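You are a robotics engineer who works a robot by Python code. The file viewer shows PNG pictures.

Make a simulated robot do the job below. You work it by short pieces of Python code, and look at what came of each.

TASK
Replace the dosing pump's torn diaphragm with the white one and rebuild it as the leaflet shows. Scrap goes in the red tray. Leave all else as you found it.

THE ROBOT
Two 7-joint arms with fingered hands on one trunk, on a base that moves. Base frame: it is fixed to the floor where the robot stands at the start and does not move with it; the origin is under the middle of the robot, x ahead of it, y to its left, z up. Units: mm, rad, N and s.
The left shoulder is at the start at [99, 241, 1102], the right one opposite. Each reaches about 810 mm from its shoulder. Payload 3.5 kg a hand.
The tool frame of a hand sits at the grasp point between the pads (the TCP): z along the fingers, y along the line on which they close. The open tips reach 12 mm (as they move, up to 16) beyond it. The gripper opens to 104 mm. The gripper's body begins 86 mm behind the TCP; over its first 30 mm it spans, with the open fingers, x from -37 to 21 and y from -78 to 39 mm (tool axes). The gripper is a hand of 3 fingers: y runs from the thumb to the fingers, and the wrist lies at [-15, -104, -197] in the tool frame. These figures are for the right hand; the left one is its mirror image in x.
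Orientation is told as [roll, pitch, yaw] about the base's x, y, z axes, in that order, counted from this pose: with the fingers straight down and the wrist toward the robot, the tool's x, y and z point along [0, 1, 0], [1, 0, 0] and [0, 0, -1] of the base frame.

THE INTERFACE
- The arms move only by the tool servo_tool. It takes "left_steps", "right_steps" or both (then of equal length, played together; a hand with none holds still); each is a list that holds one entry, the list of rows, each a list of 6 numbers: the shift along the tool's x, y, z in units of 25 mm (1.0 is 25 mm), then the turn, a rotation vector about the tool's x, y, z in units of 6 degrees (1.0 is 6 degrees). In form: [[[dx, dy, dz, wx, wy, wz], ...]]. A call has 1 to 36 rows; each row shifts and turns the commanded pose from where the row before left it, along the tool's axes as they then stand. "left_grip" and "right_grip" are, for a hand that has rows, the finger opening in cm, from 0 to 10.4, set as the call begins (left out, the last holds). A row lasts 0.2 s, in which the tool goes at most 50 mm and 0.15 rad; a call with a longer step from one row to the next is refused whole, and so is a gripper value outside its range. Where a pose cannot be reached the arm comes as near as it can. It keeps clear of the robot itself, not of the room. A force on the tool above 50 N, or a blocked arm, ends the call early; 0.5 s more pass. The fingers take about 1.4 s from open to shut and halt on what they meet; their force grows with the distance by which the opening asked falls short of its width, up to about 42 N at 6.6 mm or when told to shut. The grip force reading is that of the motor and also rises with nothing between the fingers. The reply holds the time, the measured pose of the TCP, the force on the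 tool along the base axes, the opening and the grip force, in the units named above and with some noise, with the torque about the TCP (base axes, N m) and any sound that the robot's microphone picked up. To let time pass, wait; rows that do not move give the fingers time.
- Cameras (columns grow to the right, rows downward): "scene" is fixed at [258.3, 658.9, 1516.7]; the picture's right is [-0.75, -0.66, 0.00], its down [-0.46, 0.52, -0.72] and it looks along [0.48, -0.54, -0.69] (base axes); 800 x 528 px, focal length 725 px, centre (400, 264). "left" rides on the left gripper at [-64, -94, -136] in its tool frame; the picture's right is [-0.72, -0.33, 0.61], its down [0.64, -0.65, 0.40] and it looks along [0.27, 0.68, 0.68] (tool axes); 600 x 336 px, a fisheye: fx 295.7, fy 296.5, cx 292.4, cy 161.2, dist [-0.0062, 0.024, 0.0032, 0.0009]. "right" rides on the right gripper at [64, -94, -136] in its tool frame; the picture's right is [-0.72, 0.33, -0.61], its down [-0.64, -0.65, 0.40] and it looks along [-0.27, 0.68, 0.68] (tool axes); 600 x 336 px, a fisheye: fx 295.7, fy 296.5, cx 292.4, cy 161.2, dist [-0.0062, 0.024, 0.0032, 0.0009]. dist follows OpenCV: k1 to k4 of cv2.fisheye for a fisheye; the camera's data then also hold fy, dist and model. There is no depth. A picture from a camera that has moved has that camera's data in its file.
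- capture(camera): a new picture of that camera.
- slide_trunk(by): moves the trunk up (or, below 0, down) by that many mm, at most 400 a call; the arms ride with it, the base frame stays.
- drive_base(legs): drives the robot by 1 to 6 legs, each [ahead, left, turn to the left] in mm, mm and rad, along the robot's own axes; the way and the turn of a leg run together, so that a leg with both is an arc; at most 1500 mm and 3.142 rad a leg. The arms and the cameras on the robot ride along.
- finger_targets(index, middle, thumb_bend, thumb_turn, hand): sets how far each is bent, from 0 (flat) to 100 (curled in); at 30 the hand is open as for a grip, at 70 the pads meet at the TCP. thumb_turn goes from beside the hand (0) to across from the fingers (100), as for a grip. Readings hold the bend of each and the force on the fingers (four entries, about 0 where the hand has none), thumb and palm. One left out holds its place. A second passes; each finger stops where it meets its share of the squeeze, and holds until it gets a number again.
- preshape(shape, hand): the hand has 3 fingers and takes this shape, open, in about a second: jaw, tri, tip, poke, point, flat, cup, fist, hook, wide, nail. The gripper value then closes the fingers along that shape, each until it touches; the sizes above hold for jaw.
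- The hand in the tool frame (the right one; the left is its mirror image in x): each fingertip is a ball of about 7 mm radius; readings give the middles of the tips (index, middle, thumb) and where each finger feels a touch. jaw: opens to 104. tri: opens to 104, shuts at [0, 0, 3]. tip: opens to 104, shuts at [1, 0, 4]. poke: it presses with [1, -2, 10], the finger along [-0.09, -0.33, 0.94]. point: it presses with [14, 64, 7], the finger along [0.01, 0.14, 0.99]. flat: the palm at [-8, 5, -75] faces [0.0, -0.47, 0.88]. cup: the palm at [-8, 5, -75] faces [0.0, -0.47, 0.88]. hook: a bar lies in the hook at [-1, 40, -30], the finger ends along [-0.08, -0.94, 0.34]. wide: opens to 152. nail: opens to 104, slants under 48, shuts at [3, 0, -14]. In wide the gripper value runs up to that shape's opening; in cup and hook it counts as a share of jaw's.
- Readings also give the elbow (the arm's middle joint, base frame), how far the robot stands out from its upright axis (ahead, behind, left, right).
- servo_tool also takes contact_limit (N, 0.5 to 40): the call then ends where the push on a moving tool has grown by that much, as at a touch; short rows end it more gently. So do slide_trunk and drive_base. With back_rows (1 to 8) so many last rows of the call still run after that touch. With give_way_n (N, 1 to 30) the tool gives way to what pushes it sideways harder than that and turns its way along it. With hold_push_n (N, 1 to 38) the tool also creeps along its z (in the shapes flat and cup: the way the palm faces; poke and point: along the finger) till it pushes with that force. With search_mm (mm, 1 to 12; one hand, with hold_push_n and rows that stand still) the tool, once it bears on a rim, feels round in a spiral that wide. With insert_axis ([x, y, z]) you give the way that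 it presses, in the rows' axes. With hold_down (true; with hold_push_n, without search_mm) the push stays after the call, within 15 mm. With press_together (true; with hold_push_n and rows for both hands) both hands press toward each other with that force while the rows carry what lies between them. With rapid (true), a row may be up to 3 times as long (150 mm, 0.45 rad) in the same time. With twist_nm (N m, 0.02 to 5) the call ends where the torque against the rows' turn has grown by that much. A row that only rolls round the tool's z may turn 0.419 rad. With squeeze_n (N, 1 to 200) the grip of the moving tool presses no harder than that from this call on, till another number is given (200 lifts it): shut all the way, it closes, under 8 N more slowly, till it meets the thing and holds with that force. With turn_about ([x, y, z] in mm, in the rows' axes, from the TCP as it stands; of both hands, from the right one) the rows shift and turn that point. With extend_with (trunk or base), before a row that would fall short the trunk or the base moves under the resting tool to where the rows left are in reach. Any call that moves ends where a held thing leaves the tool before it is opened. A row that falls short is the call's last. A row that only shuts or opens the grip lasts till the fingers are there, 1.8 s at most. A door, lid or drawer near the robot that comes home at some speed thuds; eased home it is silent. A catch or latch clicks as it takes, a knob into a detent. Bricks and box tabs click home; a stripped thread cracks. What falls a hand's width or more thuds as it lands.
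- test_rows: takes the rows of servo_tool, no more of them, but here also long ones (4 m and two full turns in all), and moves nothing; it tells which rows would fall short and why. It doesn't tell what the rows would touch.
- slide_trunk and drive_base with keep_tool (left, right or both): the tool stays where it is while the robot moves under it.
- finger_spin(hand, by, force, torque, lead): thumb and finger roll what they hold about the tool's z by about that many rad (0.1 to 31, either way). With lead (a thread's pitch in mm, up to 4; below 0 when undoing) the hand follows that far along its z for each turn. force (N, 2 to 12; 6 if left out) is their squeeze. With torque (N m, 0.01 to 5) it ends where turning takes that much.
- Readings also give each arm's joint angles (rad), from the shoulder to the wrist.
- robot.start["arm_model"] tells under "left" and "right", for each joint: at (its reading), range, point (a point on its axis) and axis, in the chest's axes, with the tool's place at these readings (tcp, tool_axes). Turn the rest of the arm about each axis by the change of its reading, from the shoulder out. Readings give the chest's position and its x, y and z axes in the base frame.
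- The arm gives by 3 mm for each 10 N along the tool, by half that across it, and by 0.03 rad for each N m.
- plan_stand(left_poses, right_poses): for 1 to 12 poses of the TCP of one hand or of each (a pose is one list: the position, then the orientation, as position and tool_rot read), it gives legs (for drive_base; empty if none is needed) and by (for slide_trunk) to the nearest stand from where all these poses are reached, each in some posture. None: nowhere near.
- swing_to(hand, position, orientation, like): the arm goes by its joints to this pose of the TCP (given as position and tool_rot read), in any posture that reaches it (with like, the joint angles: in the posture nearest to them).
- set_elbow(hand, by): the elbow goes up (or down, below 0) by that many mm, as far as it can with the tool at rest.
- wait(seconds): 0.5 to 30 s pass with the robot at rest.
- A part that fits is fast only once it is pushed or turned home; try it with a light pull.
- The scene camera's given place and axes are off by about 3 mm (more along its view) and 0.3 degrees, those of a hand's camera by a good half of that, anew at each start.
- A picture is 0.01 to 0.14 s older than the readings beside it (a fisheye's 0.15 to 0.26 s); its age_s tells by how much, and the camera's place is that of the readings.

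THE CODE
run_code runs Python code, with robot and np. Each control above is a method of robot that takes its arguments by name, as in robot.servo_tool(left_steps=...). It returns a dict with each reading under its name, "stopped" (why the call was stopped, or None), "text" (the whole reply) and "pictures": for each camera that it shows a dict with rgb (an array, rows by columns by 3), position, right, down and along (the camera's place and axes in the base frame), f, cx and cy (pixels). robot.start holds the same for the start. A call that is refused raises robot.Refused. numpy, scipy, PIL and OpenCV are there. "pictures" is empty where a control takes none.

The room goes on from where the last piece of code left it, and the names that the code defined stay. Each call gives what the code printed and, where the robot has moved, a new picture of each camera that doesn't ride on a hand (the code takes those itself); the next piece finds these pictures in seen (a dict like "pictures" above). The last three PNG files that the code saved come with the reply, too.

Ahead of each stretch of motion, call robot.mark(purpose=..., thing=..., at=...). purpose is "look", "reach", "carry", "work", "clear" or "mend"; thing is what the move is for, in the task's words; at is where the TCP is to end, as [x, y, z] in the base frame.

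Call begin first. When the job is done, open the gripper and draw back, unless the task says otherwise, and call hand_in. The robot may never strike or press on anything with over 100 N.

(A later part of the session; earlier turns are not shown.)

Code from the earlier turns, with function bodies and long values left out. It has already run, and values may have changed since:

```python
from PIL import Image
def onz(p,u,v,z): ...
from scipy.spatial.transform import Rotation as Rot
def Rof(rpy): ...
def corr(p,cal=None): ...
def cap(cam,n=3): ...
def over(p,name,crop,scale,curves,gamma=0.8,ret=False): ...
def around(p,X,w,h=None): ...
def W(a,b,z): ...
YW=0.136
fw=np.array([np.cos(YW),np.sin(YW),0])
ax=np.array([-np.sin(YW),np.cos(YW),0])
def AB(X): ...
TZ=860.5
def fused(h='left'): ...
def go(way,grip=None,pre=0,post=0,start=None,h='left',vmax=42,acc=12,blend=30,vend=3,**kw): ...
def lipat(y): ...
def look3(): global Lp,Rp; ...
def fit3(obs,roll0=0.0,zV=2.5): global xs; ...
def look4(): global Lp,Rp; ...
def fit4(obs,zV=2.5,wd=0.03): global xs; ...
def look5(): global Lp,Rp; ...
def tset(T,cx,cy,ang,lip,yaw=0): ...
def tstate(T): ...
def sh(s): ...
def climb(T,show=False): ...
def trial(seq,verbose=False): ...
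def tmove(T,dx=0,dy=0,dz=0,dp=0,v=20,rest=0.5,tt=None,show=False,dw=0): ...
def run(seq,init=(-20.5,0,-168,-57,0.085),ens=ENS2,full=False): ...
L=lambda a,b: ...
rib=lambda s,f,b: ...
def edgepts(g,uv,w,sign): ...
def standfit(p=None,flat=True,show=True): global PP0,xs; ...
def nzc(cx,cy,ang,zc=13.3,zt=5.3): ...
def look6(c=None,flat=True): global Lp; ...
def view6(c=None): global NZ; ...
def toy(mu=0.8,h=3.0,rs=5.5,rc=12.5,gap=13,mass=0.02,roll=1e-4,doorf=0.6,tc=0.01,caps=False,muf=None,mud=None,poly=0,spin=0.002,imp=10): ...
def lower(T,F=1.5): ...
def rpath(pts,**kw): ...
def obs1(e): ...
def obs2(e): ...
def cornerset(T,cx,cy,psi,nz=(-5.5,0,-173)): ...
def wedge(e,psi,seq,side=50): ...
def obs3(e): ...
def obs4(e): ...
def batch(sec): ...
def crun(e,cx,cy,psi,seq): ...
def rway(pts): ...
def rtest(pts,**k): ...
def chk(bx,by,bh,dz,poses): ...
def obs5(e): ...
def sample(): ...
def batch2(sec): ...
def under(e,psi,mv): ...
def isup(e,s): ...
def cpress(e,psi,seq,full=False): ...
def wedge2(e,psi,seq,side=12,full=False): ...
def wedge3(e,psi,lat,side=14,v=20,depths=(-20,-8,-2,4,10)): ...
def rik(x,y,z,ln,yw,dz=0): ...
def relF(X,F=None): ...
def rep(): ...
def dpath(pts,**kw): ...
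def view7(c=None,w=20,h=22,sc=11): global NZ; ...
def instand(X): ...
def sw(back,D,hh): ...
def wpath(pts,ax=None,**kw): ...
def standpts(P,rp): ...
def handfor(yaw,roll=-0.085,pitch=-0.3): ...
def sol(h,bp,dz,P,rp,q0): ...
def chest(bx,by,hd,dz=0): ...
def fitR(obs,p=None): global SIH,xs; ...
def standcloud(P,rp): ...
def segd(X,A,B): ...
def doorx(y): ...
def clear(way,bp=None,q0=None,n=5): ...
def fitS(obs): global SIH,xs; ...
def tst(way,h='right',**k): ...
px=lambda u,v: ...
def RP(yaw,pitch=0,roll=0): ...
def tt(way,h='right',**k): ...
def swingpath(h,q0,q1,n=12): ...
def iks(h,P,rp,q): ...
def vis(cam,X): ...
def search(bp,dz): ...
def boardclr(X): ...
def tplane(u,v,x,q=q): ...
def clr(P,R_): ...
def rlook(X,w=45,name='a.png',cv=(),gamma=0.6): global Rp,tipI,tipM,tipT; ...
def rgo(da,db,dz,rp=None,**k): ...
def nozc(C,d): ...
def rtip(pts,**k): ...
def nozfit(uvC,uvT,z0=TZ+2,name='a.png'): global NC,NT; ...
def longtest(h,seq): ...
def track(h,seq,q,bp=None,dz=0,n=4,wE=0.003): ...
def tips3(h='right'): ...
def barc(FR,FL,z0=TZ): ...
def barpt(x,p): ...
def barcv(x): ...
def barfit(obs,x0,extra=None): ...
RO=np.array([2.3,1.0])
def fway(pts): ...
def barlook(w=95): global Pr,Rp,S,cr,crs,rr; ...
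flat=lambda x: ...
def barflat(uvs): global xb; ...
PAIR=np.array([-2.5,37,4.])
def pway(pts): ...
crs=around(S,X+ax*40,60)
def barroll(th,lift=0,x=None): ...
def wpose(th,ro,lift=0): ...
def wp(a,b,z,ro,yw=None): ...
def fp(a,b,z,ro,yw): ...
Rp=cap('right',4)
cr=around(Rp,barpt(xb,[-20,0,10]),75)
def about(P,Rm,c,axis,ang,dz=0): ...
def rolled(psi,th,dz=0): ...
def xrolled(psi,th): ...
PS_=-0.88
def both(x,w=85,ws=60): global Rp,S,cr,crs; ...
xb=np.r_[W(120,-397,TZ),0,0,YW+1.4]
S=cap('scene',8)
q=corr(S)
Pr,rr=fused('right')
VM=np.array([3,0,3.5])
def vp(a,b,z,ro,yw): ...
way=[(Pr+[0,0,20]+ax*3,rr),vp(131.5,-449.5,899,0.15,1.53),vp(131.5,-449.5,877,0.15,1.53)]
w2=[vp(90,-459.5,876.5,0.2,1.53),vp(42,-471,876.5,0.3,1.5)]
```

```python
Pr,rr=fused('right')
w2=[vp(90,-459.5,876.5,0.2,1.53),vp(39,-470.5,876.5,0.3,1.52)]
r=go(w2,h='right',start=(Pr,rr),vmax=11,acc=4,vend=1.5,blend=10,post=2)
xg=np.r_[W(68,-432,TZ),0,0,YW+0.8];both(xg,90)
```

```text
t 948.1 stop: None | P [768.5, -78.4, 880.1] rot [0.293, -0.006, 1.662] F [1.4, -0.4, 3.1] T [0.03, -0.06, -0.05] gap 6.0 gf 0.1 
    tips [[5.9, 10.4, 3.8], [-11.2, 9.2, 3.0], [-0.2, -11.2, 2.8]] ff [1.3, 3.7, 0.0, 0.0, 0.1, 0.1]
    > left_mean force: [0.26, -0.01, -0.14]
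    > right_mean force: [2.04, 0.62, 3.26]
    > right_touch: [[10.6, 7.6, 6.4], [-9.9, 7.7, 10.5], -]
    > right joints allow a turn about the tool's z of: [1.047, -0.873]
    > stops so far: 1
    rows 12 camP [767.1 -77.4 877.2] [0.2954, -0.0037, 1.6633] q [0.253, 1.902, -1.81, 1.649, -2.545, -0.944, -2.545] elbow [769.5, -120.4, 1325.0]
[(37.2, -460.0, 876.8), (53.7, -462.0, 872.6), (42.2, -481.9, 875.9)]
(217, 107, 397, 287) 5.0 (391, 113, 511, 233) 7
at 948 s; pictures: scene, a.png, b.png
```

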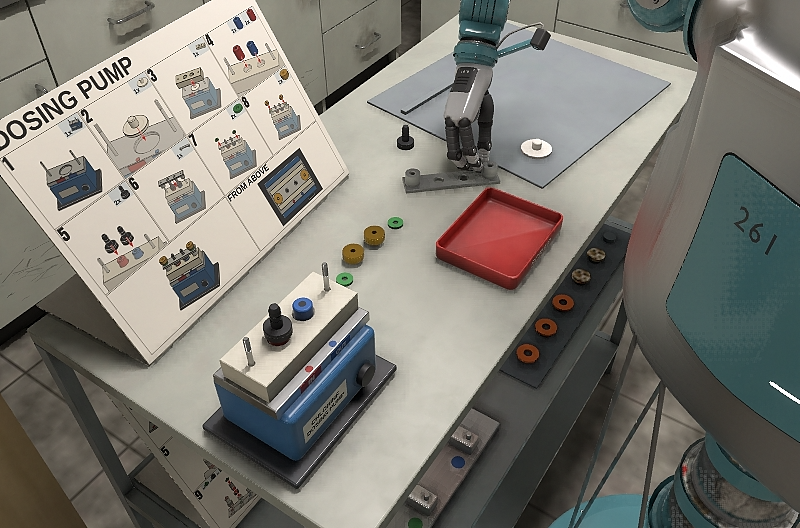

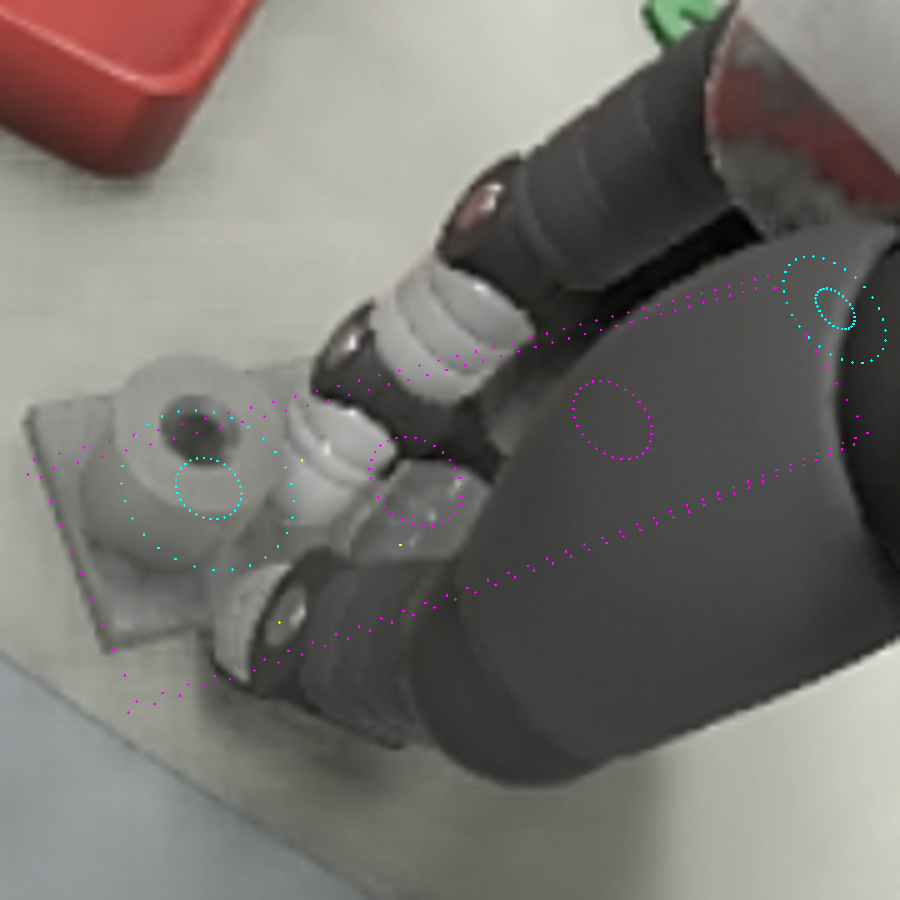

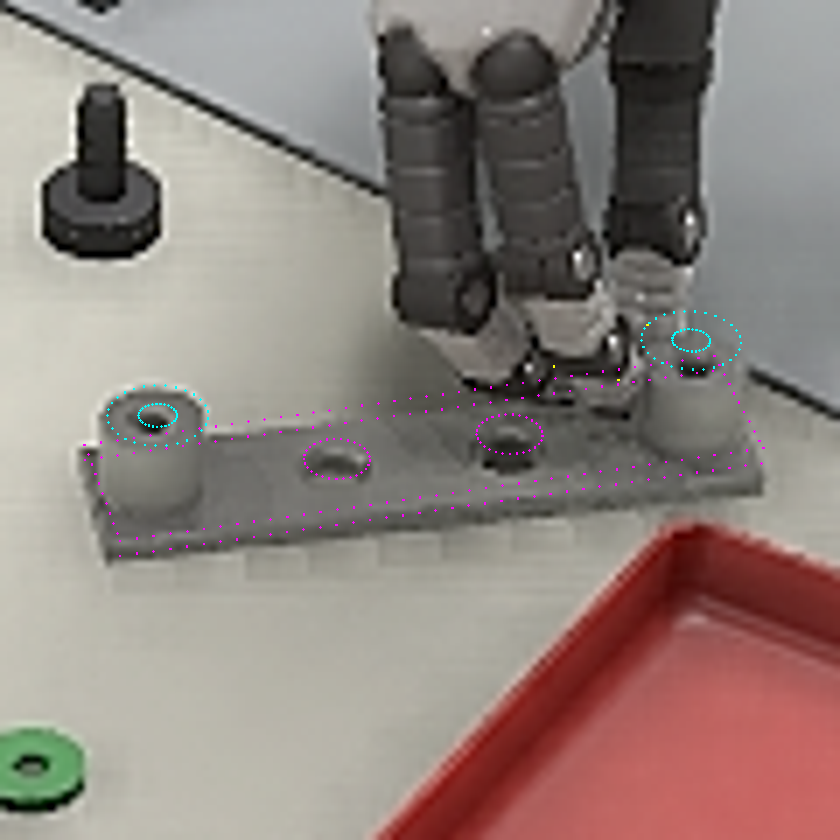

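```python
xb=xg
barflat([(S,[58,0,22],(391+153/7,113+418/7)),(S,[19,0,4],(391+336/7,113+463/7)),(S,[-19,0,4],(391+506/7,113+452/7)),(S,[70,17,4],(391+108/7,113+548/7)),(S,[-70,17,4],(391+762/7,113+482/7)),(Rp,[-58,0,22],(217+198/5,107+430/5))])
fa,fb,_=AB(barpt(xb,[58,0,22]));print('bores',AB(barpt(xb,[-58,0,22])),(fa,fb))
Pr,rr=fused('right')
def behind(a,b,yw,d=15.3,z=877.5): return (a+d*np.cos(yw),b+d*np.sin(yw),z,yw,0.12)
way=[(Pr+[0,0,24]+fw*4,rr)]+pway([behind(fa,fb,1.95,22,903),behind(fa,fb,1.95,22)])
w2=pway([behind(fa+3,fb-7,1.95),behind(127,-425,1.85),behind(137,-462,1.62),behind(138.4,-494,1.45)])
longtest('right',way+w2)
r=go(way,grip=6.0,h='right',start=(Pr,rr),vmax=20,acc=5,vend=1.5,blend=12,post=2);both(xb,90)
```

```text
centre (65.5, -427.9, 860.4) roll -0.00 pitch -0.00 yaw(rel) 0.73 res [ 0.1 -0.  -0.1  0.9  0.8 -0.   0.2 -0.9  0.5 -0.7  0.6 -0.3 -0.3 -0.  -0.2]
corners [(24.7, -487.2, 860.4), (2.0, -461.9, 860.3), (129.0, -393.9, 860.4), (106.4, -368.5, 860.4)]
bores (22.3, -466.6, 882.4) (108.7, -389.2)
8 every row is in reach
t 951.8 stop: None | P [826.6, -1.8, 886.0] rot [0.003, 0.119, 2.092] F [1.0, -0.5, -0.2] T [0.0, -0.01, 0.03] gap 60.8 gf 0.0 
    tips [[6.3, 37.0, 4.5], [-11.5, 37.2, 3.2], [-0.1, -37.9, 3.5]] ff [0.1, 0.0, 0.0, 0.0, 0.0, 0.0]
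    > left_mean force: [0.19, 0.02, -0.16]
    > right_mean force: [-0.27, -0.15, 0.4]
    > right joints allow a turn about the tool's z of: [0.698, -0.698]
    > stops so far: 1
    rows 16 camP [824.9  -2.1 884.2] [0.0058, 0.1175, 2.0936] q [-0.065, 1.988, -1.248, 1.735, -2.737, -0.654, -2.663] elbow [776.7, -77.3, 1354.6]
[(92.4, -372.6, 876.3), (108.8, -365.7, 877.5), (125.8, -439.2, 886.1)]
(88, 76, 268, 256) 5.0 (391, 115, 511, 235) 7
at 952 s; pictures: scene, a.png, b.png
```

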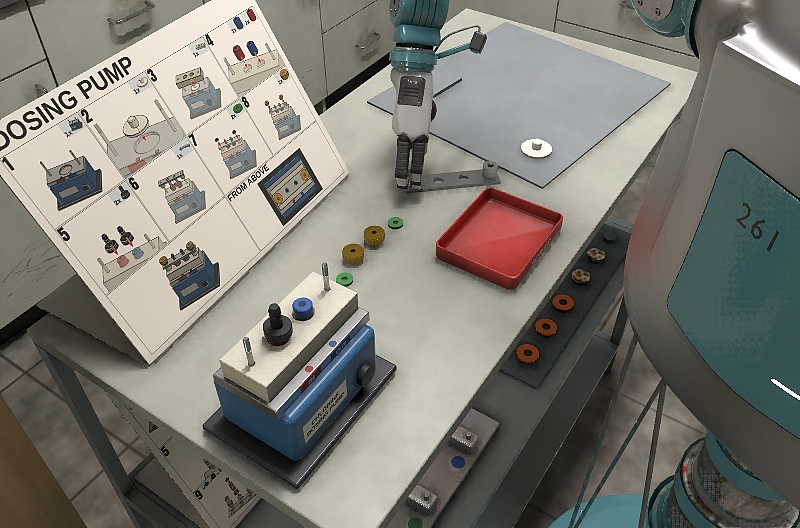

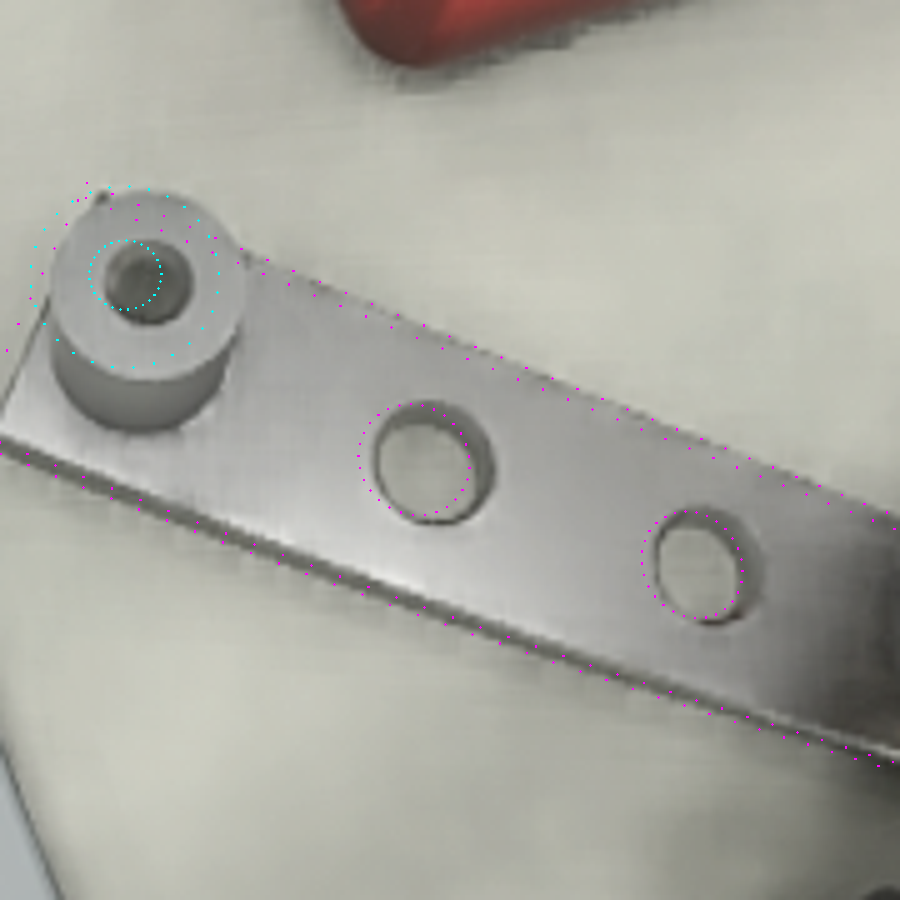

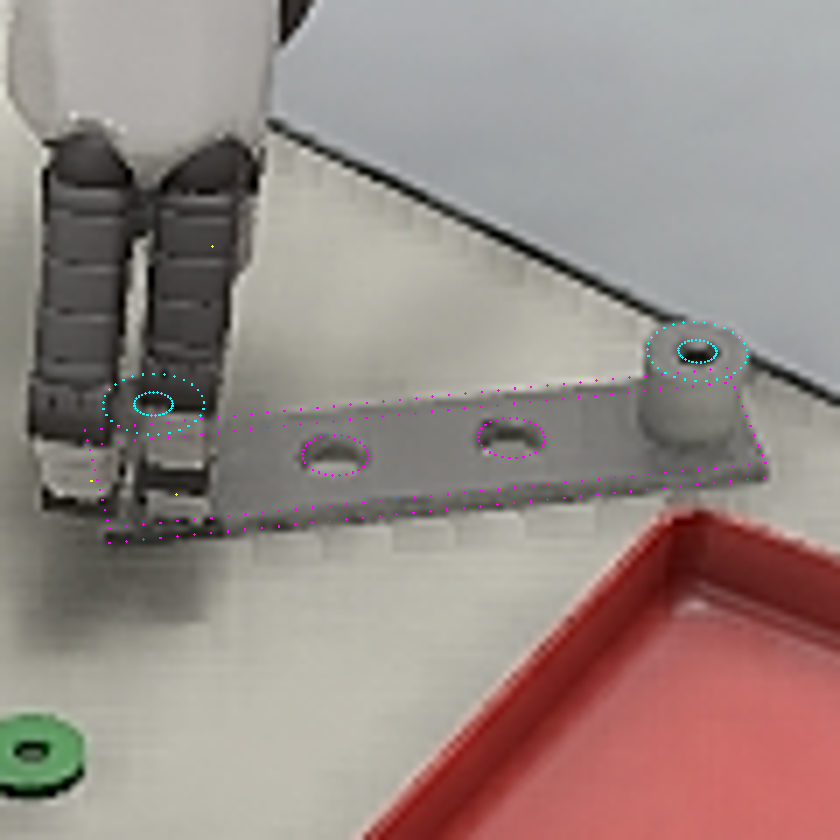

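```python
Pr,rr=fused('right')
r=go(w2,h='right',start=(Pr,rr),vmax=14,acc=4,vend=1.5,blend=15,post=2)
xg=np.r_[W(81,-486,TZ),0,0,YW-0.13];both(xg,110)
```

```text
t 955.8 stop: None | P [862.3, -106.9, 887.1] rot [-0.002, 0.125, 1.598] F [0.3, 0.5, 0.4] T [-0.02, -0.01, -0.01] gap 62.1 gf 0.1 
    tips [[6.4, 37.0, 4.4], [-11.5, 37.2, 3.2], [-0.1, -37.9, 3.5]] ff [0.1, 0.0, 0.1, 0.0, 0.0, 0.1]
    > left_mean force: [-0.1, 0.26, -0.02]
    > right_mean force: [-0.09, 0.29, 0.1]
    > right joints allow a turn about the tool's z of: [0.698, -0.873]
    > stops so far: 1
    rows 17 camP [ 862.8 -107.6  886.4] [-0.0003, 0.1263, 1.5985] q [0.082, 1.941, -1.698, 1.559, -2.295, -0.838, -2.738] elbow [770.8, -107.3, 1341.9]
[(130.8, -476.8, 877.7), (148.6, -478.5, 878.9), (128.6, -551.2, 888.0)]
(92, 16, 312, 236) 4.090909090909091 (401, 92, 521, 212) 7
at 956 s; pictures: scene, a.png, b.png
```

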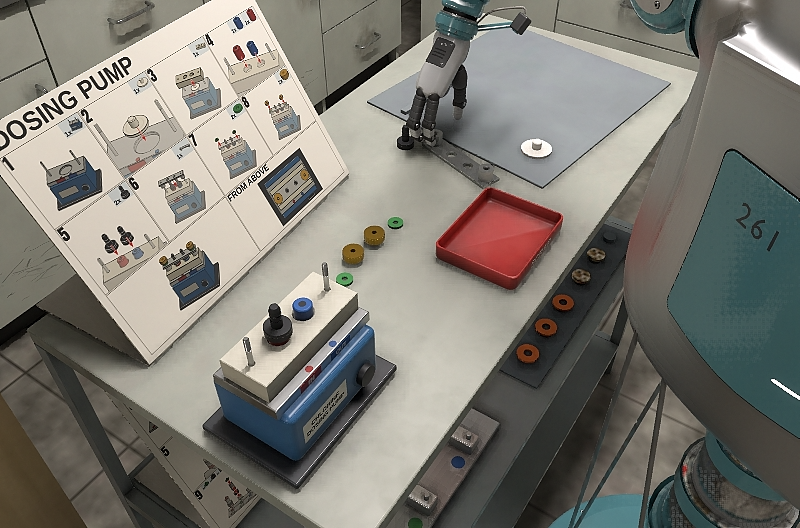

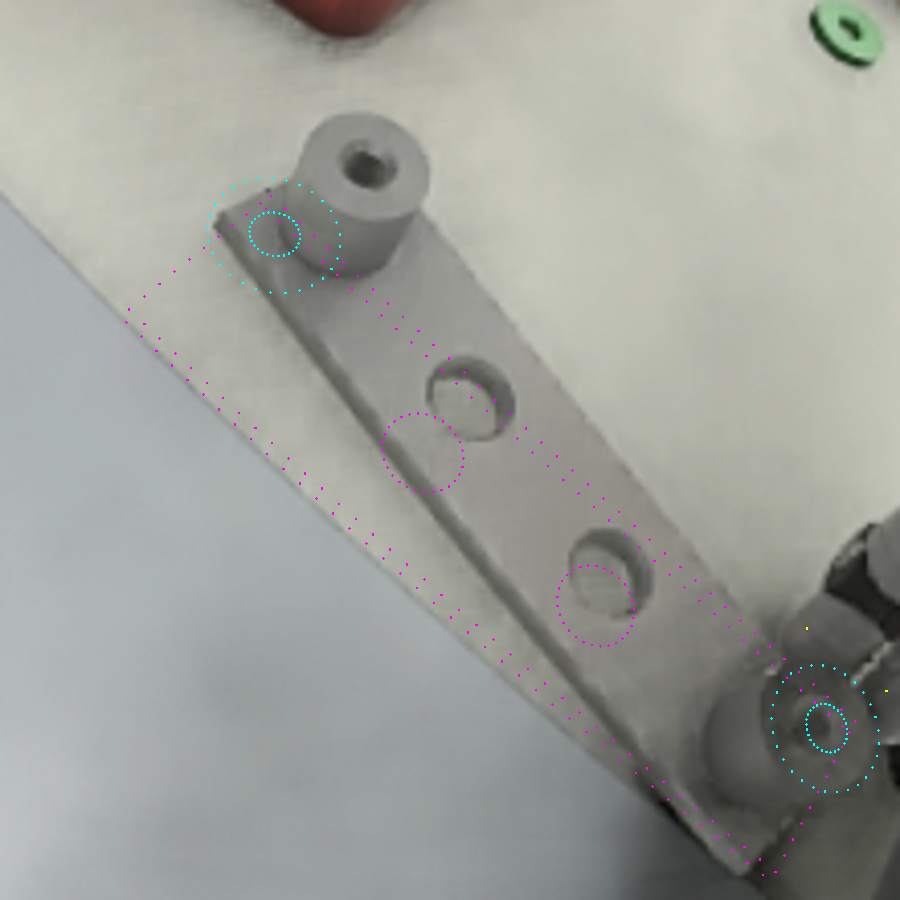

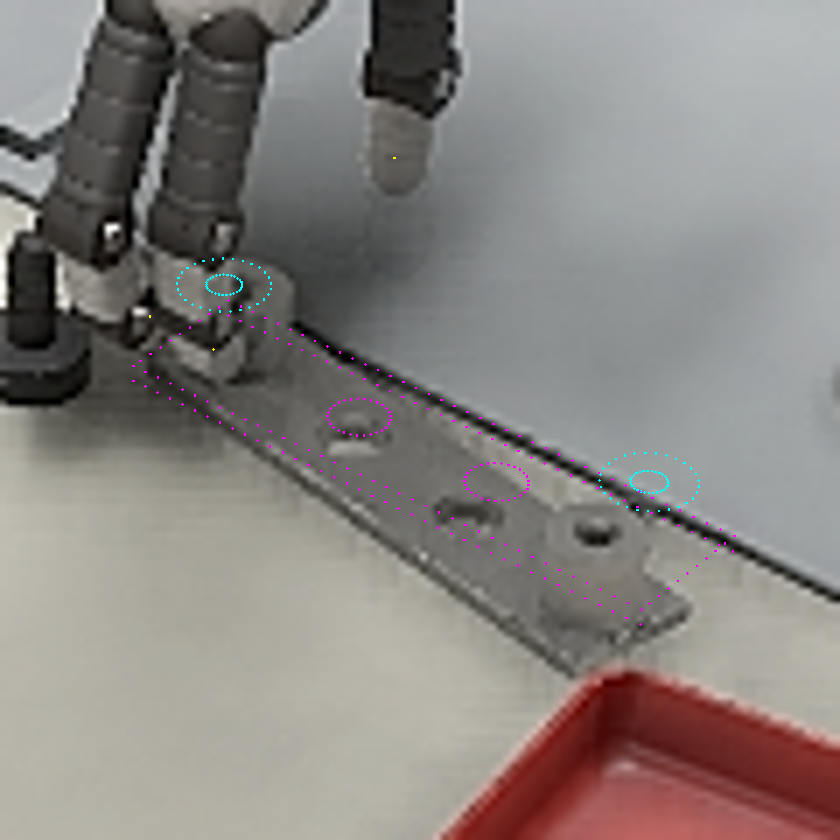

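```python
xb=xg;k=450/110
barflat([(S,[-58,0,22],(401+594/7,92+533/7)),(S,[19,0,4],(401+355/7,92+436/7)),(S,[-19,0,4],(401+468/7,92+514/7)),(Rp,[-58,0,22],(92+367/k,16+167/k)),(Rp,[58,0,22],(92+823/k,16+727/k)),(Rp,[-19,0,4],(92+471/k,16+398/k)),(Rp,[19,0,4],(92+611/k,16+573/k)),(Rp,[70,-17,4],(92+745/k,16+872/k))])
q=corr(Rp);E1=onz(q,92+0/k-.5-RO[0],16+192/k-.5-RO[1],TZ+3);E2=onz(q,92+560/k-.5-RO[0],16+717/k-.5-RO[1],TZ+3);print(AB(E1),AB(E2))
e=(E2-E1)/np.linalg.norm(E2-E1);nm=np.cross([0,0,1],e);print('corner to edge',(barpt(xb,[70,-17,3])-E1)@nm,'foot',AB(barpt(xb,[58,0,22])))
```

```text
centre (80.1, -476.1, 860.5) roll -0.00 pitch -0.00 yaw(rel) -0.32 res [ 0.2 -0.6 -0.5 -0.4 -0.2 -0.2  0.  -0.3 -1.3 -0.1  0.2  0.4  0.4  0.4  0.3 -0.6  0.  -0.  -0.1]
corners [(8.3, -469.9, 860.5), (19.2, -437.7, 860.5), (141.0, -514.6, 860.5), (151.9, -482.3, 860.5)]
(-23.8, -490.7, 863.5) (101.6, -508.7, 863.5)
corner to edge -0.18022367595161357 foot (135.1, -494.6, 882.5)
at 956 s; pictures: none, as the robot has not moved
```

```python
xb1=xb.copy()
def arcpt(th,zb=15.5,pre=1.5):
    s=min(4*np.sin(th),3*np.tan(min(th,1.2)));y=32.3-pre
    return barpt(xb1,[58,-17+y*np.cos(th)-zb*np.sin(th)+s,y*np.sin(th)+zb*np.cos(th)])
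def xtip(th):
    piv=barpt(xb1,[0,-17,0]);u=Rot.from_euler('z',xb1[5]).apply([1,0,0]);Q=Rot.from_rotvec(u*th);s=min(4*np.sin(th),3*np.tan(min(th,1.2)))
    return np.r_[piv+Q.apply(xb1[:3]-piv)+s*np.cross([0,0,1],u),(Q*Rot.from_euler('xyz',xb1[3:])).as_euler('xyz')]
rpT=RP(YW+1.3,0.12,0)
Pr,rr=fused('right')
way=[(arcpt(th)-Rof(rpT)@PAIR,rpT) for th in (0,0.2,0.4,0.6,0.8)]
r=go(way,h='right',start=(Pr,rr),vmax=7,acc=3,vend=1.5,blend=2,post=2)
both(xtip(0.8),110)
```

```text
t 958.9 stop: None | P [853.6, -126.8, 903.8] rot [0.001, 0.117, 1.447] F [-0.1, 3.0, 2.7] T [0.12, 0.01, 0.01] gap 60.3 gf 0.1 
    tips [[5.8, 36.4, 3.6], [-11.5, 37.2, 3.2], [-0.1, -37.9, 3.5]] ff [1.5, 1.9, 0.0, 0.0, 0.0, 0.0]
    > left_mean force: [0.46, -0.38, 0.12]
    > right_mean force: [-0.06, 2.49, 2.61]
    > right_touch: [[3.0, 34.7, 10.9], [-8.4, 37.7, 11.4], -]
    > right joints allow a turn about the tool's z of: [2.618, -1.047]
    > stops so far: 1
    rows 13 camP [ 852.9 -126.9  903.2] [0.0006, 0.1187, 1.447] q [0.112, 1.988, -1.81, 1.623, -2.162, -0.873, -2.758] elbow [763.8, -112.2, 1356.2]
[(124.8, -495.4, 895.6), (141.7, -499.2, 895.9), (110.9, -568.1, 904.5)]
(99, 10, 319, 230) 4.090909090909091 (400, 88, 520, 208) 7
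at 959 s; pictures: scene, a.png, b.png
```

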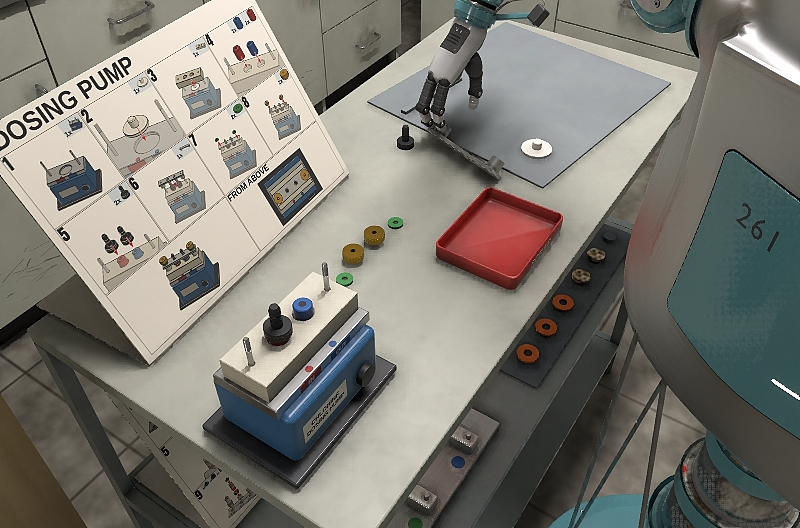

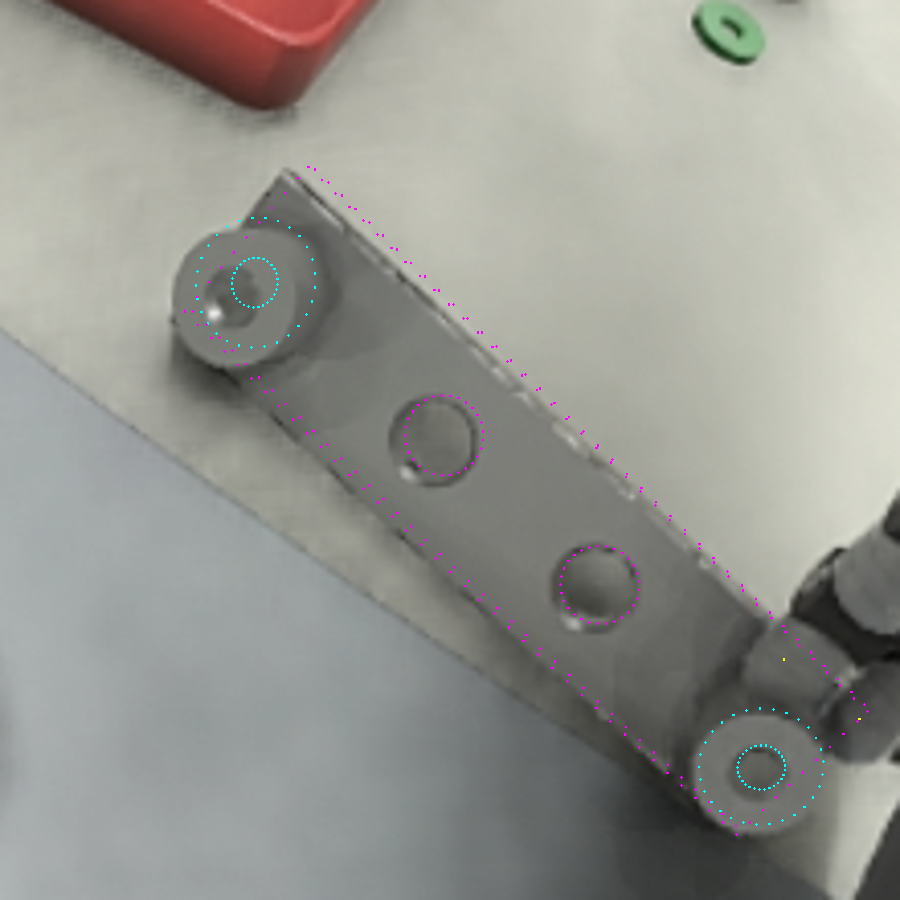

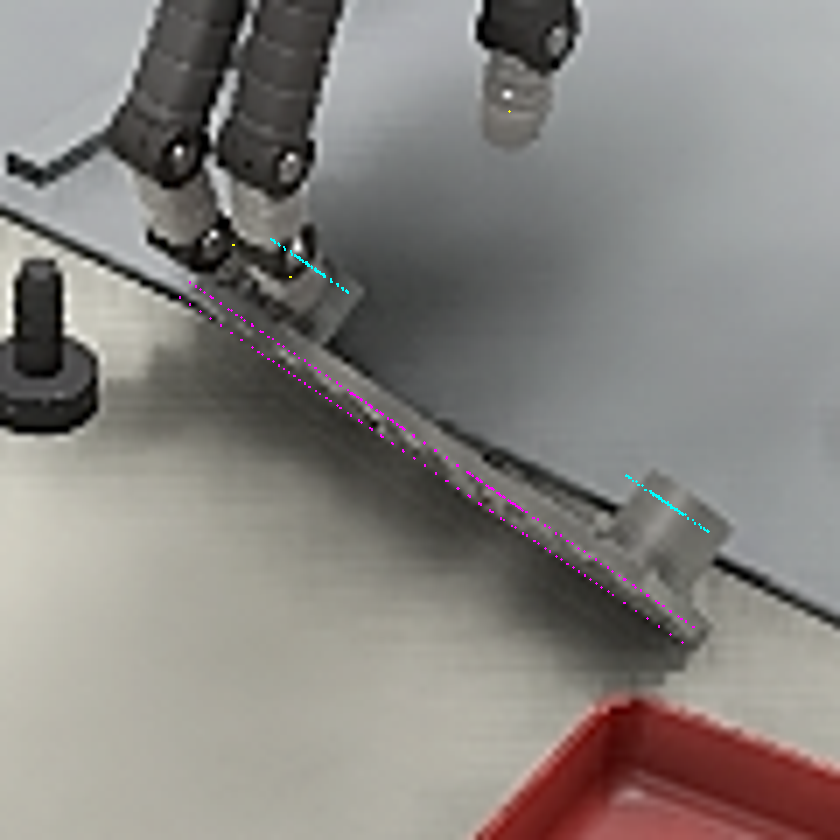

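```python
Pr,rr=fused('right')
off=(Pr+Rof(rr)@PAIR)-arcpt(0.8);print(off.round(1))
way=[(arcpt(th,16.5,0.5)-Rof(rpT)@PAIR,rpT) for th in (1.0,1.2,1.4,1.55)]
r=go(way,h='right',start=(Pr,rr),vmax=6,acc=3,vend=1.5,blend=2,post=3)
both(xtip(1.8),110)
```

```text
[-1.1  1.   1.7]
t 961.2 stop: None | P [849.8, -154.4, 906.2] rot [-0.011, 0.103, 1.444] F [-4.5, -4.8, 15.9] T [0.67, -0.09, 0.1] gap 60.9 gf 0.0 
    tips [[6.0, 38.3, 3.3], [-11.5, 37.2, 3.2], [-0.1, -37.9, 3.5]] ff [9.7, 8.0, 0.0, 0.1, 0.1, 0.0]
    > left_mean force: [0.04, -0.11, -0.01]
    > right_mean force: [-3.56, -2.89, 15.19]
    > right_touch: [[2.6, 41.4, 10.6], [-10.8, 47.1, 3.0], -]
    > right joints allow a turn about the tool's z of: [2.793, -1.047]
    > stops so far: 1
    rows 6 camP [ 848.5 -154.2  905.3] [-0.0088, 0.1035, 1.4431] q [0.129, 1.957, -1.922, 1.566, -2.126, -0.974, -2.806] elbow [765.5, -114.8, 1349.5]
[(117.3, -520.1, 898.5), (133.8, -525.8, 898.8), (102.8, -594.8, 906.2)]
(103, 6, 323, 226) 4.090909090909091 (407, 82, 527, 202) 7
at 961 s; pictures: scene, a.png, b.png
```

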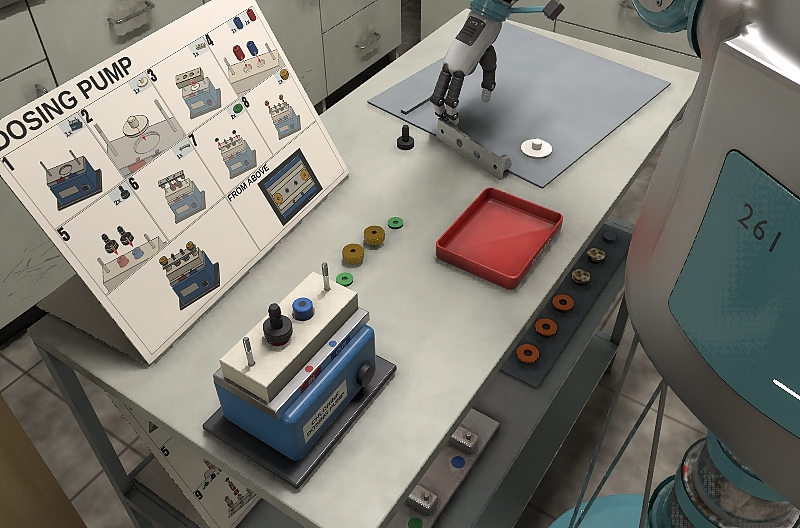

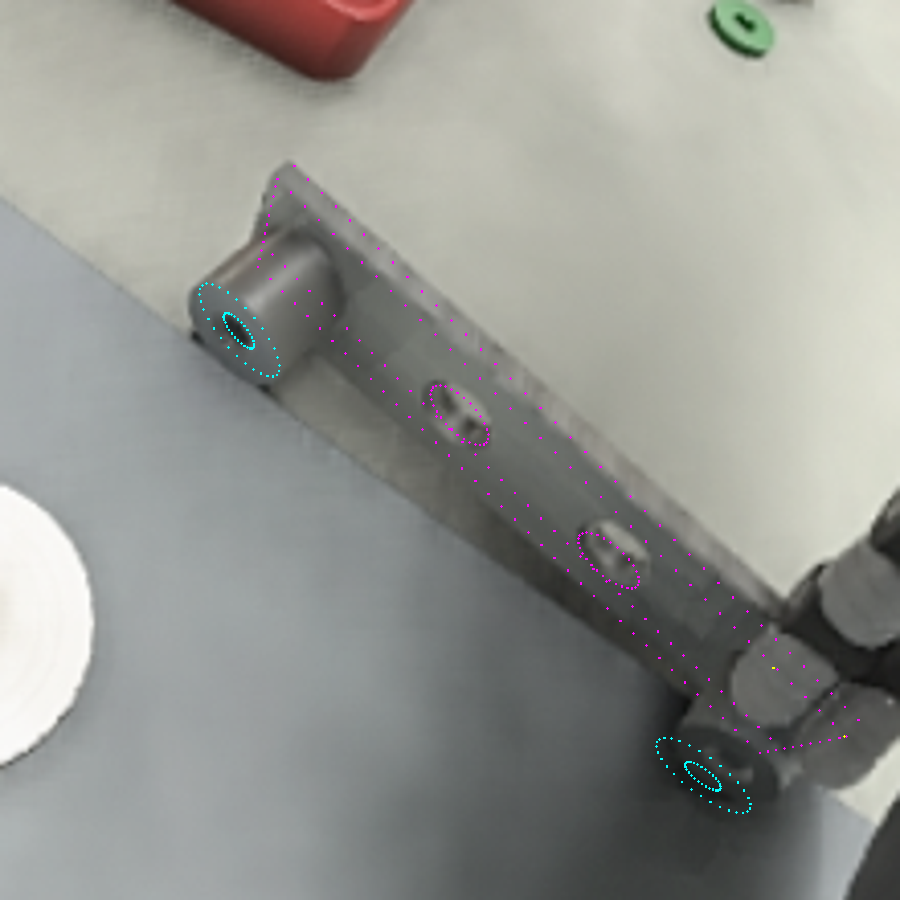

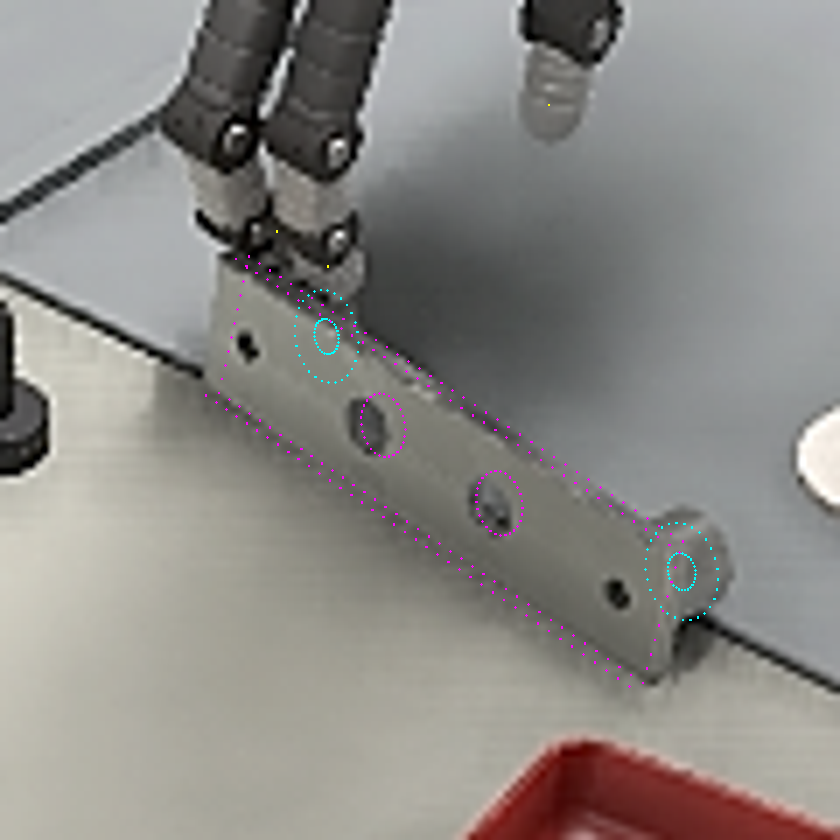

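```python
Pr,rr=fused('right');nb=Rot.from_euler('z',xb1[5]).apply([0,1,0]);rpT2=RP(YW+1.3,0.12,0.1)
way=[(Pr+[0,0,8]-nb*4,rr),(Pr+[0,0,20]-nb*4,rr),(barpt(xb1,[0,-4,52])-Rof(rpT2)@PAIR,rpT2)]
r=go(way,h='right',start=(Pr,rr),vmax=14,acc=3,vend=1.5,blend=[3,8],post=3)
both(xtip(1.85),110)
```

```text
t 964.1 stop: None | P [799.1, -115.2, 914.0] rot [0.105, 0.136, 1.438] F [0.4, 0.1, -0.8] T [0.01, 0.02, -0.01] gap 61.1 gf 0.1 
    tips [[7.0, 37.1, 3.9], [-11.5, 37.2, 3.2], [-0.1, -37.9, 3.5]] ff [0.1, 0.1, 0.0, 0.1, 0.1, 0.0]
    > left_mean force: [-0.46, -0.09, -0.33]
    > right_mean force: [0.03, 0.03, -0.37]
    > right joints allow a turn about the tool's z of: [0.698, -1.047]
    > stops so far: 1
    rows 11 camP [ 798.5 -116.6  914.5] [0.1062, 0.1365, 1.4373] q [0.066, 2.061, -1.792, 1.806, -2.182, -0.843, -2.751] elbow [758.9, -101.2, 1379.5]
[(71.4, -475.8, 906.1), (89.2, -481.0, 904.8), (57.9, -549.3, 915.9)]
(136, 92, 356, 312) 4.090909090909091 (408, 82, 528, 202) 7
at 964 s; pictures: scene, a.png, b.png
```

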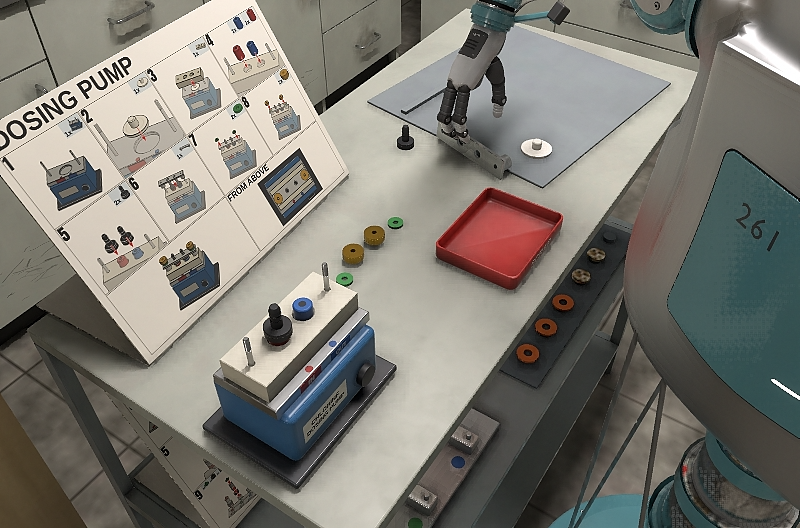

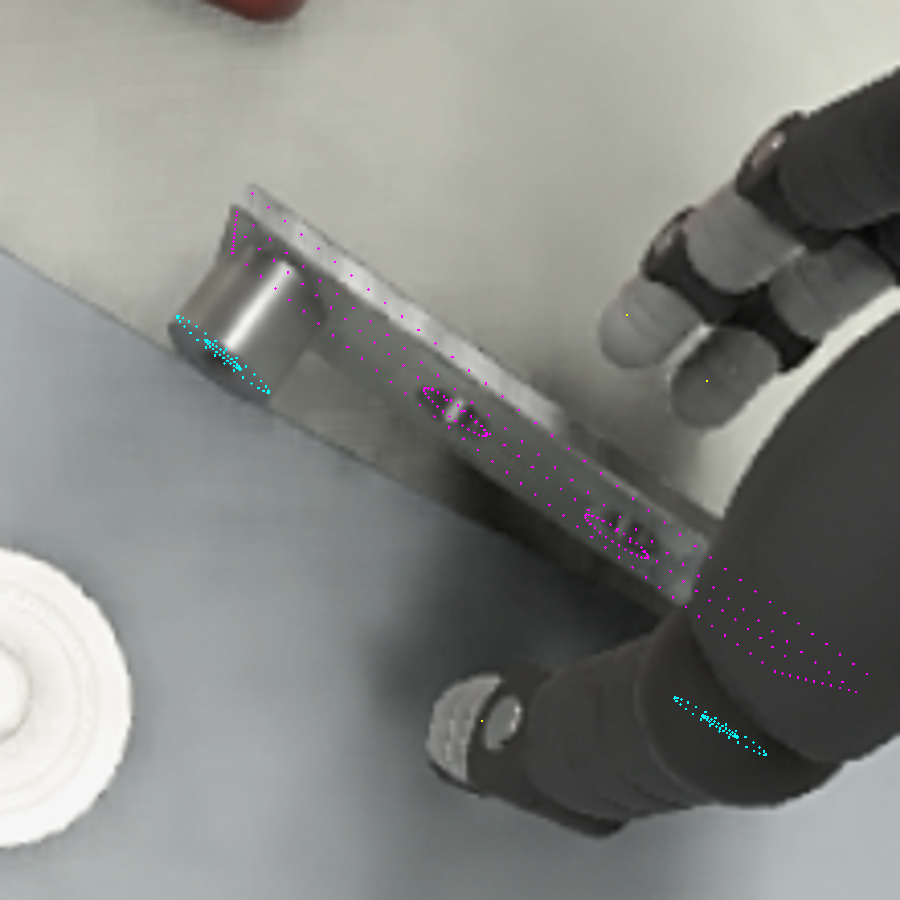

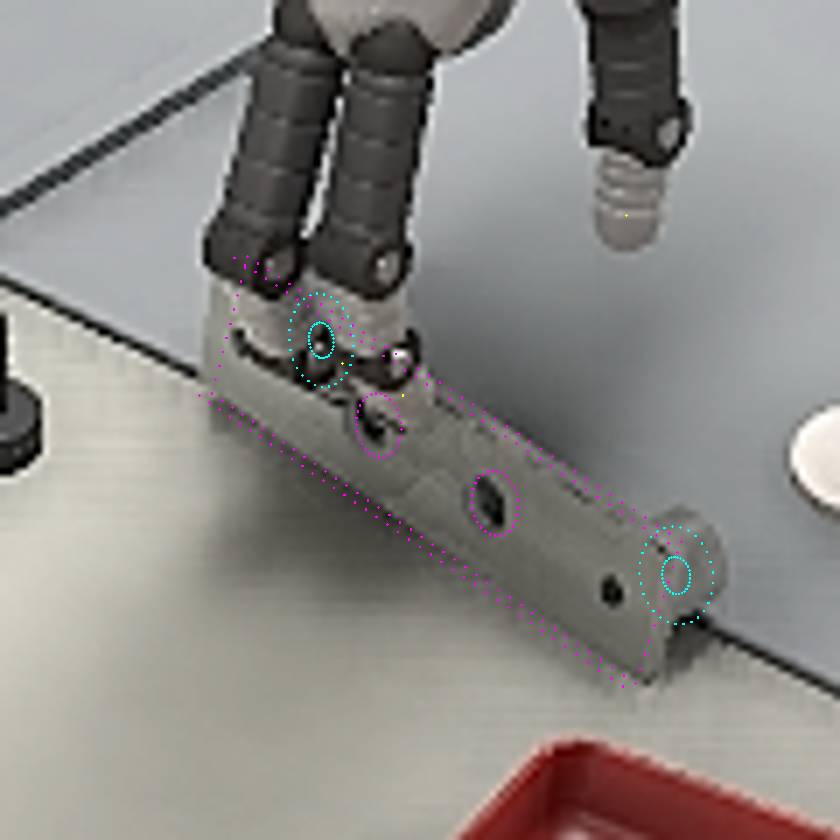

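```python
k=450/110
ob=[(Rp,[-70,17,0],(136+252/k,92+185/k)),(Rp,[-70,17,4],(136+233/k,92+206/k)),(Rp,[-19,0,4],(136+455/k,92+412/k)),(Rp,[19,0,4],(136+625/k,92+532/k)),(S,[-58,0,0],(408+612/7,82+590/7)),(S,[-19,0,0],(408+487/7,82+500/7)),(S,[-70,-17,0],(408+650/7,82+683/7)),(S,[70,-17,0],(408+207/7,82+395/7))]
xb=barfit([(p,b,np.array(uv)-0.5-(RO if p['cam']=='right' else 0)) for p,b,uv in ob],xtip(1.8),lambda x:[(barpt(x,[s,-17,4])[2]-TZ) for s in (-70,70)])
print('rims',AB(barpt(xb,[-58,-10.5,22])),AB(barpt(xb,[58,-10.5,22])))
xb2=xb.copy();piv2=barpt(xb2,[0,-10.5,22]);u2=Rot.from_euler('xyz',xb2[3:]).apply([1,0,0])
def xt2(d): Q=Rot.from_rotvec(u2*d);return np.r_[piv2+Q.apply(xb2[:3]-piv2),(Q*Rot.from_euler('xyz',xb2[3:])).as_euler('xyz')]
pts=[barpt(xb2,[0,13.5,-12])]+[barpt(xt2(d),[0,13.5,-6.3-1.5*d]) for d in (0,0.25,0.5,0.75,1.0)]
print([AB(p) for p in pts])
```

```text
centre (72.2, -492.6, 878.0) roll 1.73 pitch -0.00 yaw(rel) -0.29 res [-0.   0.7  1.  -0.1  0.2 -0.3 -0.7 -0.2  1.3 -0.4  0.8  0.7 -0.7 -0.2 -0.1  0.1 -0.2  0.5]
corners [(6.1, -469.7, 860.9), (4.4, -474.8, 894.5), (140.0, -510.3, 861.6), (138.3, -515.4, 895.2)]
rims (10.9, -495.0, 863.9) (121.9, -528.6, 864.5)
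[(75.0, -483.3, 893.3), (73.3, -488.6, 892.4), (71.2, -495.7, 897.6), (68.7, -503.8, 901.0), (66.0, -512.6, 902.2), (63.4, -521.4, 901.1)]
at 964 s; pictures: none, as the robot has not moved
```

```python
Pr,rr=fused('right');rpT2=RP(YW+1.28,0.12,0.0)
way=[(p-[0,0,0.7]-Rof(rpT2)@PAIR,rpT2) for p in pts]
r=go(way,h='right',start=(Pr,rr),vmax=8,acc=3,vend=2,blend=3,post=3)
both(xt2(np.pi-xb2[3]),110)
```

```text
t 967.6 stop: None | P [788.4, -160.1, 908.7] rot [0.005, 0.122, 1.426] F [0.1, 0.3, 1.1] T [0.0, -0.03, 0.01] gap 60.8 gf 0.1 
    tips [[5.5, 36.1, 3.4], [-11.5, 37.2, 3.2], [-0.1, -37.9, 3.5]] ff [0.5, 0.6, 0.0, 0.1, 0.0, 0.0]
    > left_mean force: [-0.32, 0.24, 0.04]
    > right_mean force: [-0.11, 1.09, 0.68]
    > right_touch: [[6.0, 31.5, 7.1], [-11.4, 31.0, 7.2], -]
    > right joints allow a turn about the tool's z of: [0.524, -0.873]
    > stops so far: 1
    rows 12 camP [ 787.1 -160.5  908.4] [0.0055, 0.1229, 1.4275] q [0.173, 2.028, -2.025, 1.806, -2.049, -0.92, -3.011] elbow [755.7, -119.8, 1367.1]
[(56.1, -519.6, 900.8), (72.7, -523.4, 900.7), (40.6, -591.7, 909.7)]
(155, 64, 375, 284) 4.090909090909091 (424, 70, 544, 190) 7
at 968 s; pictures: scene, a.png, b.png
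```

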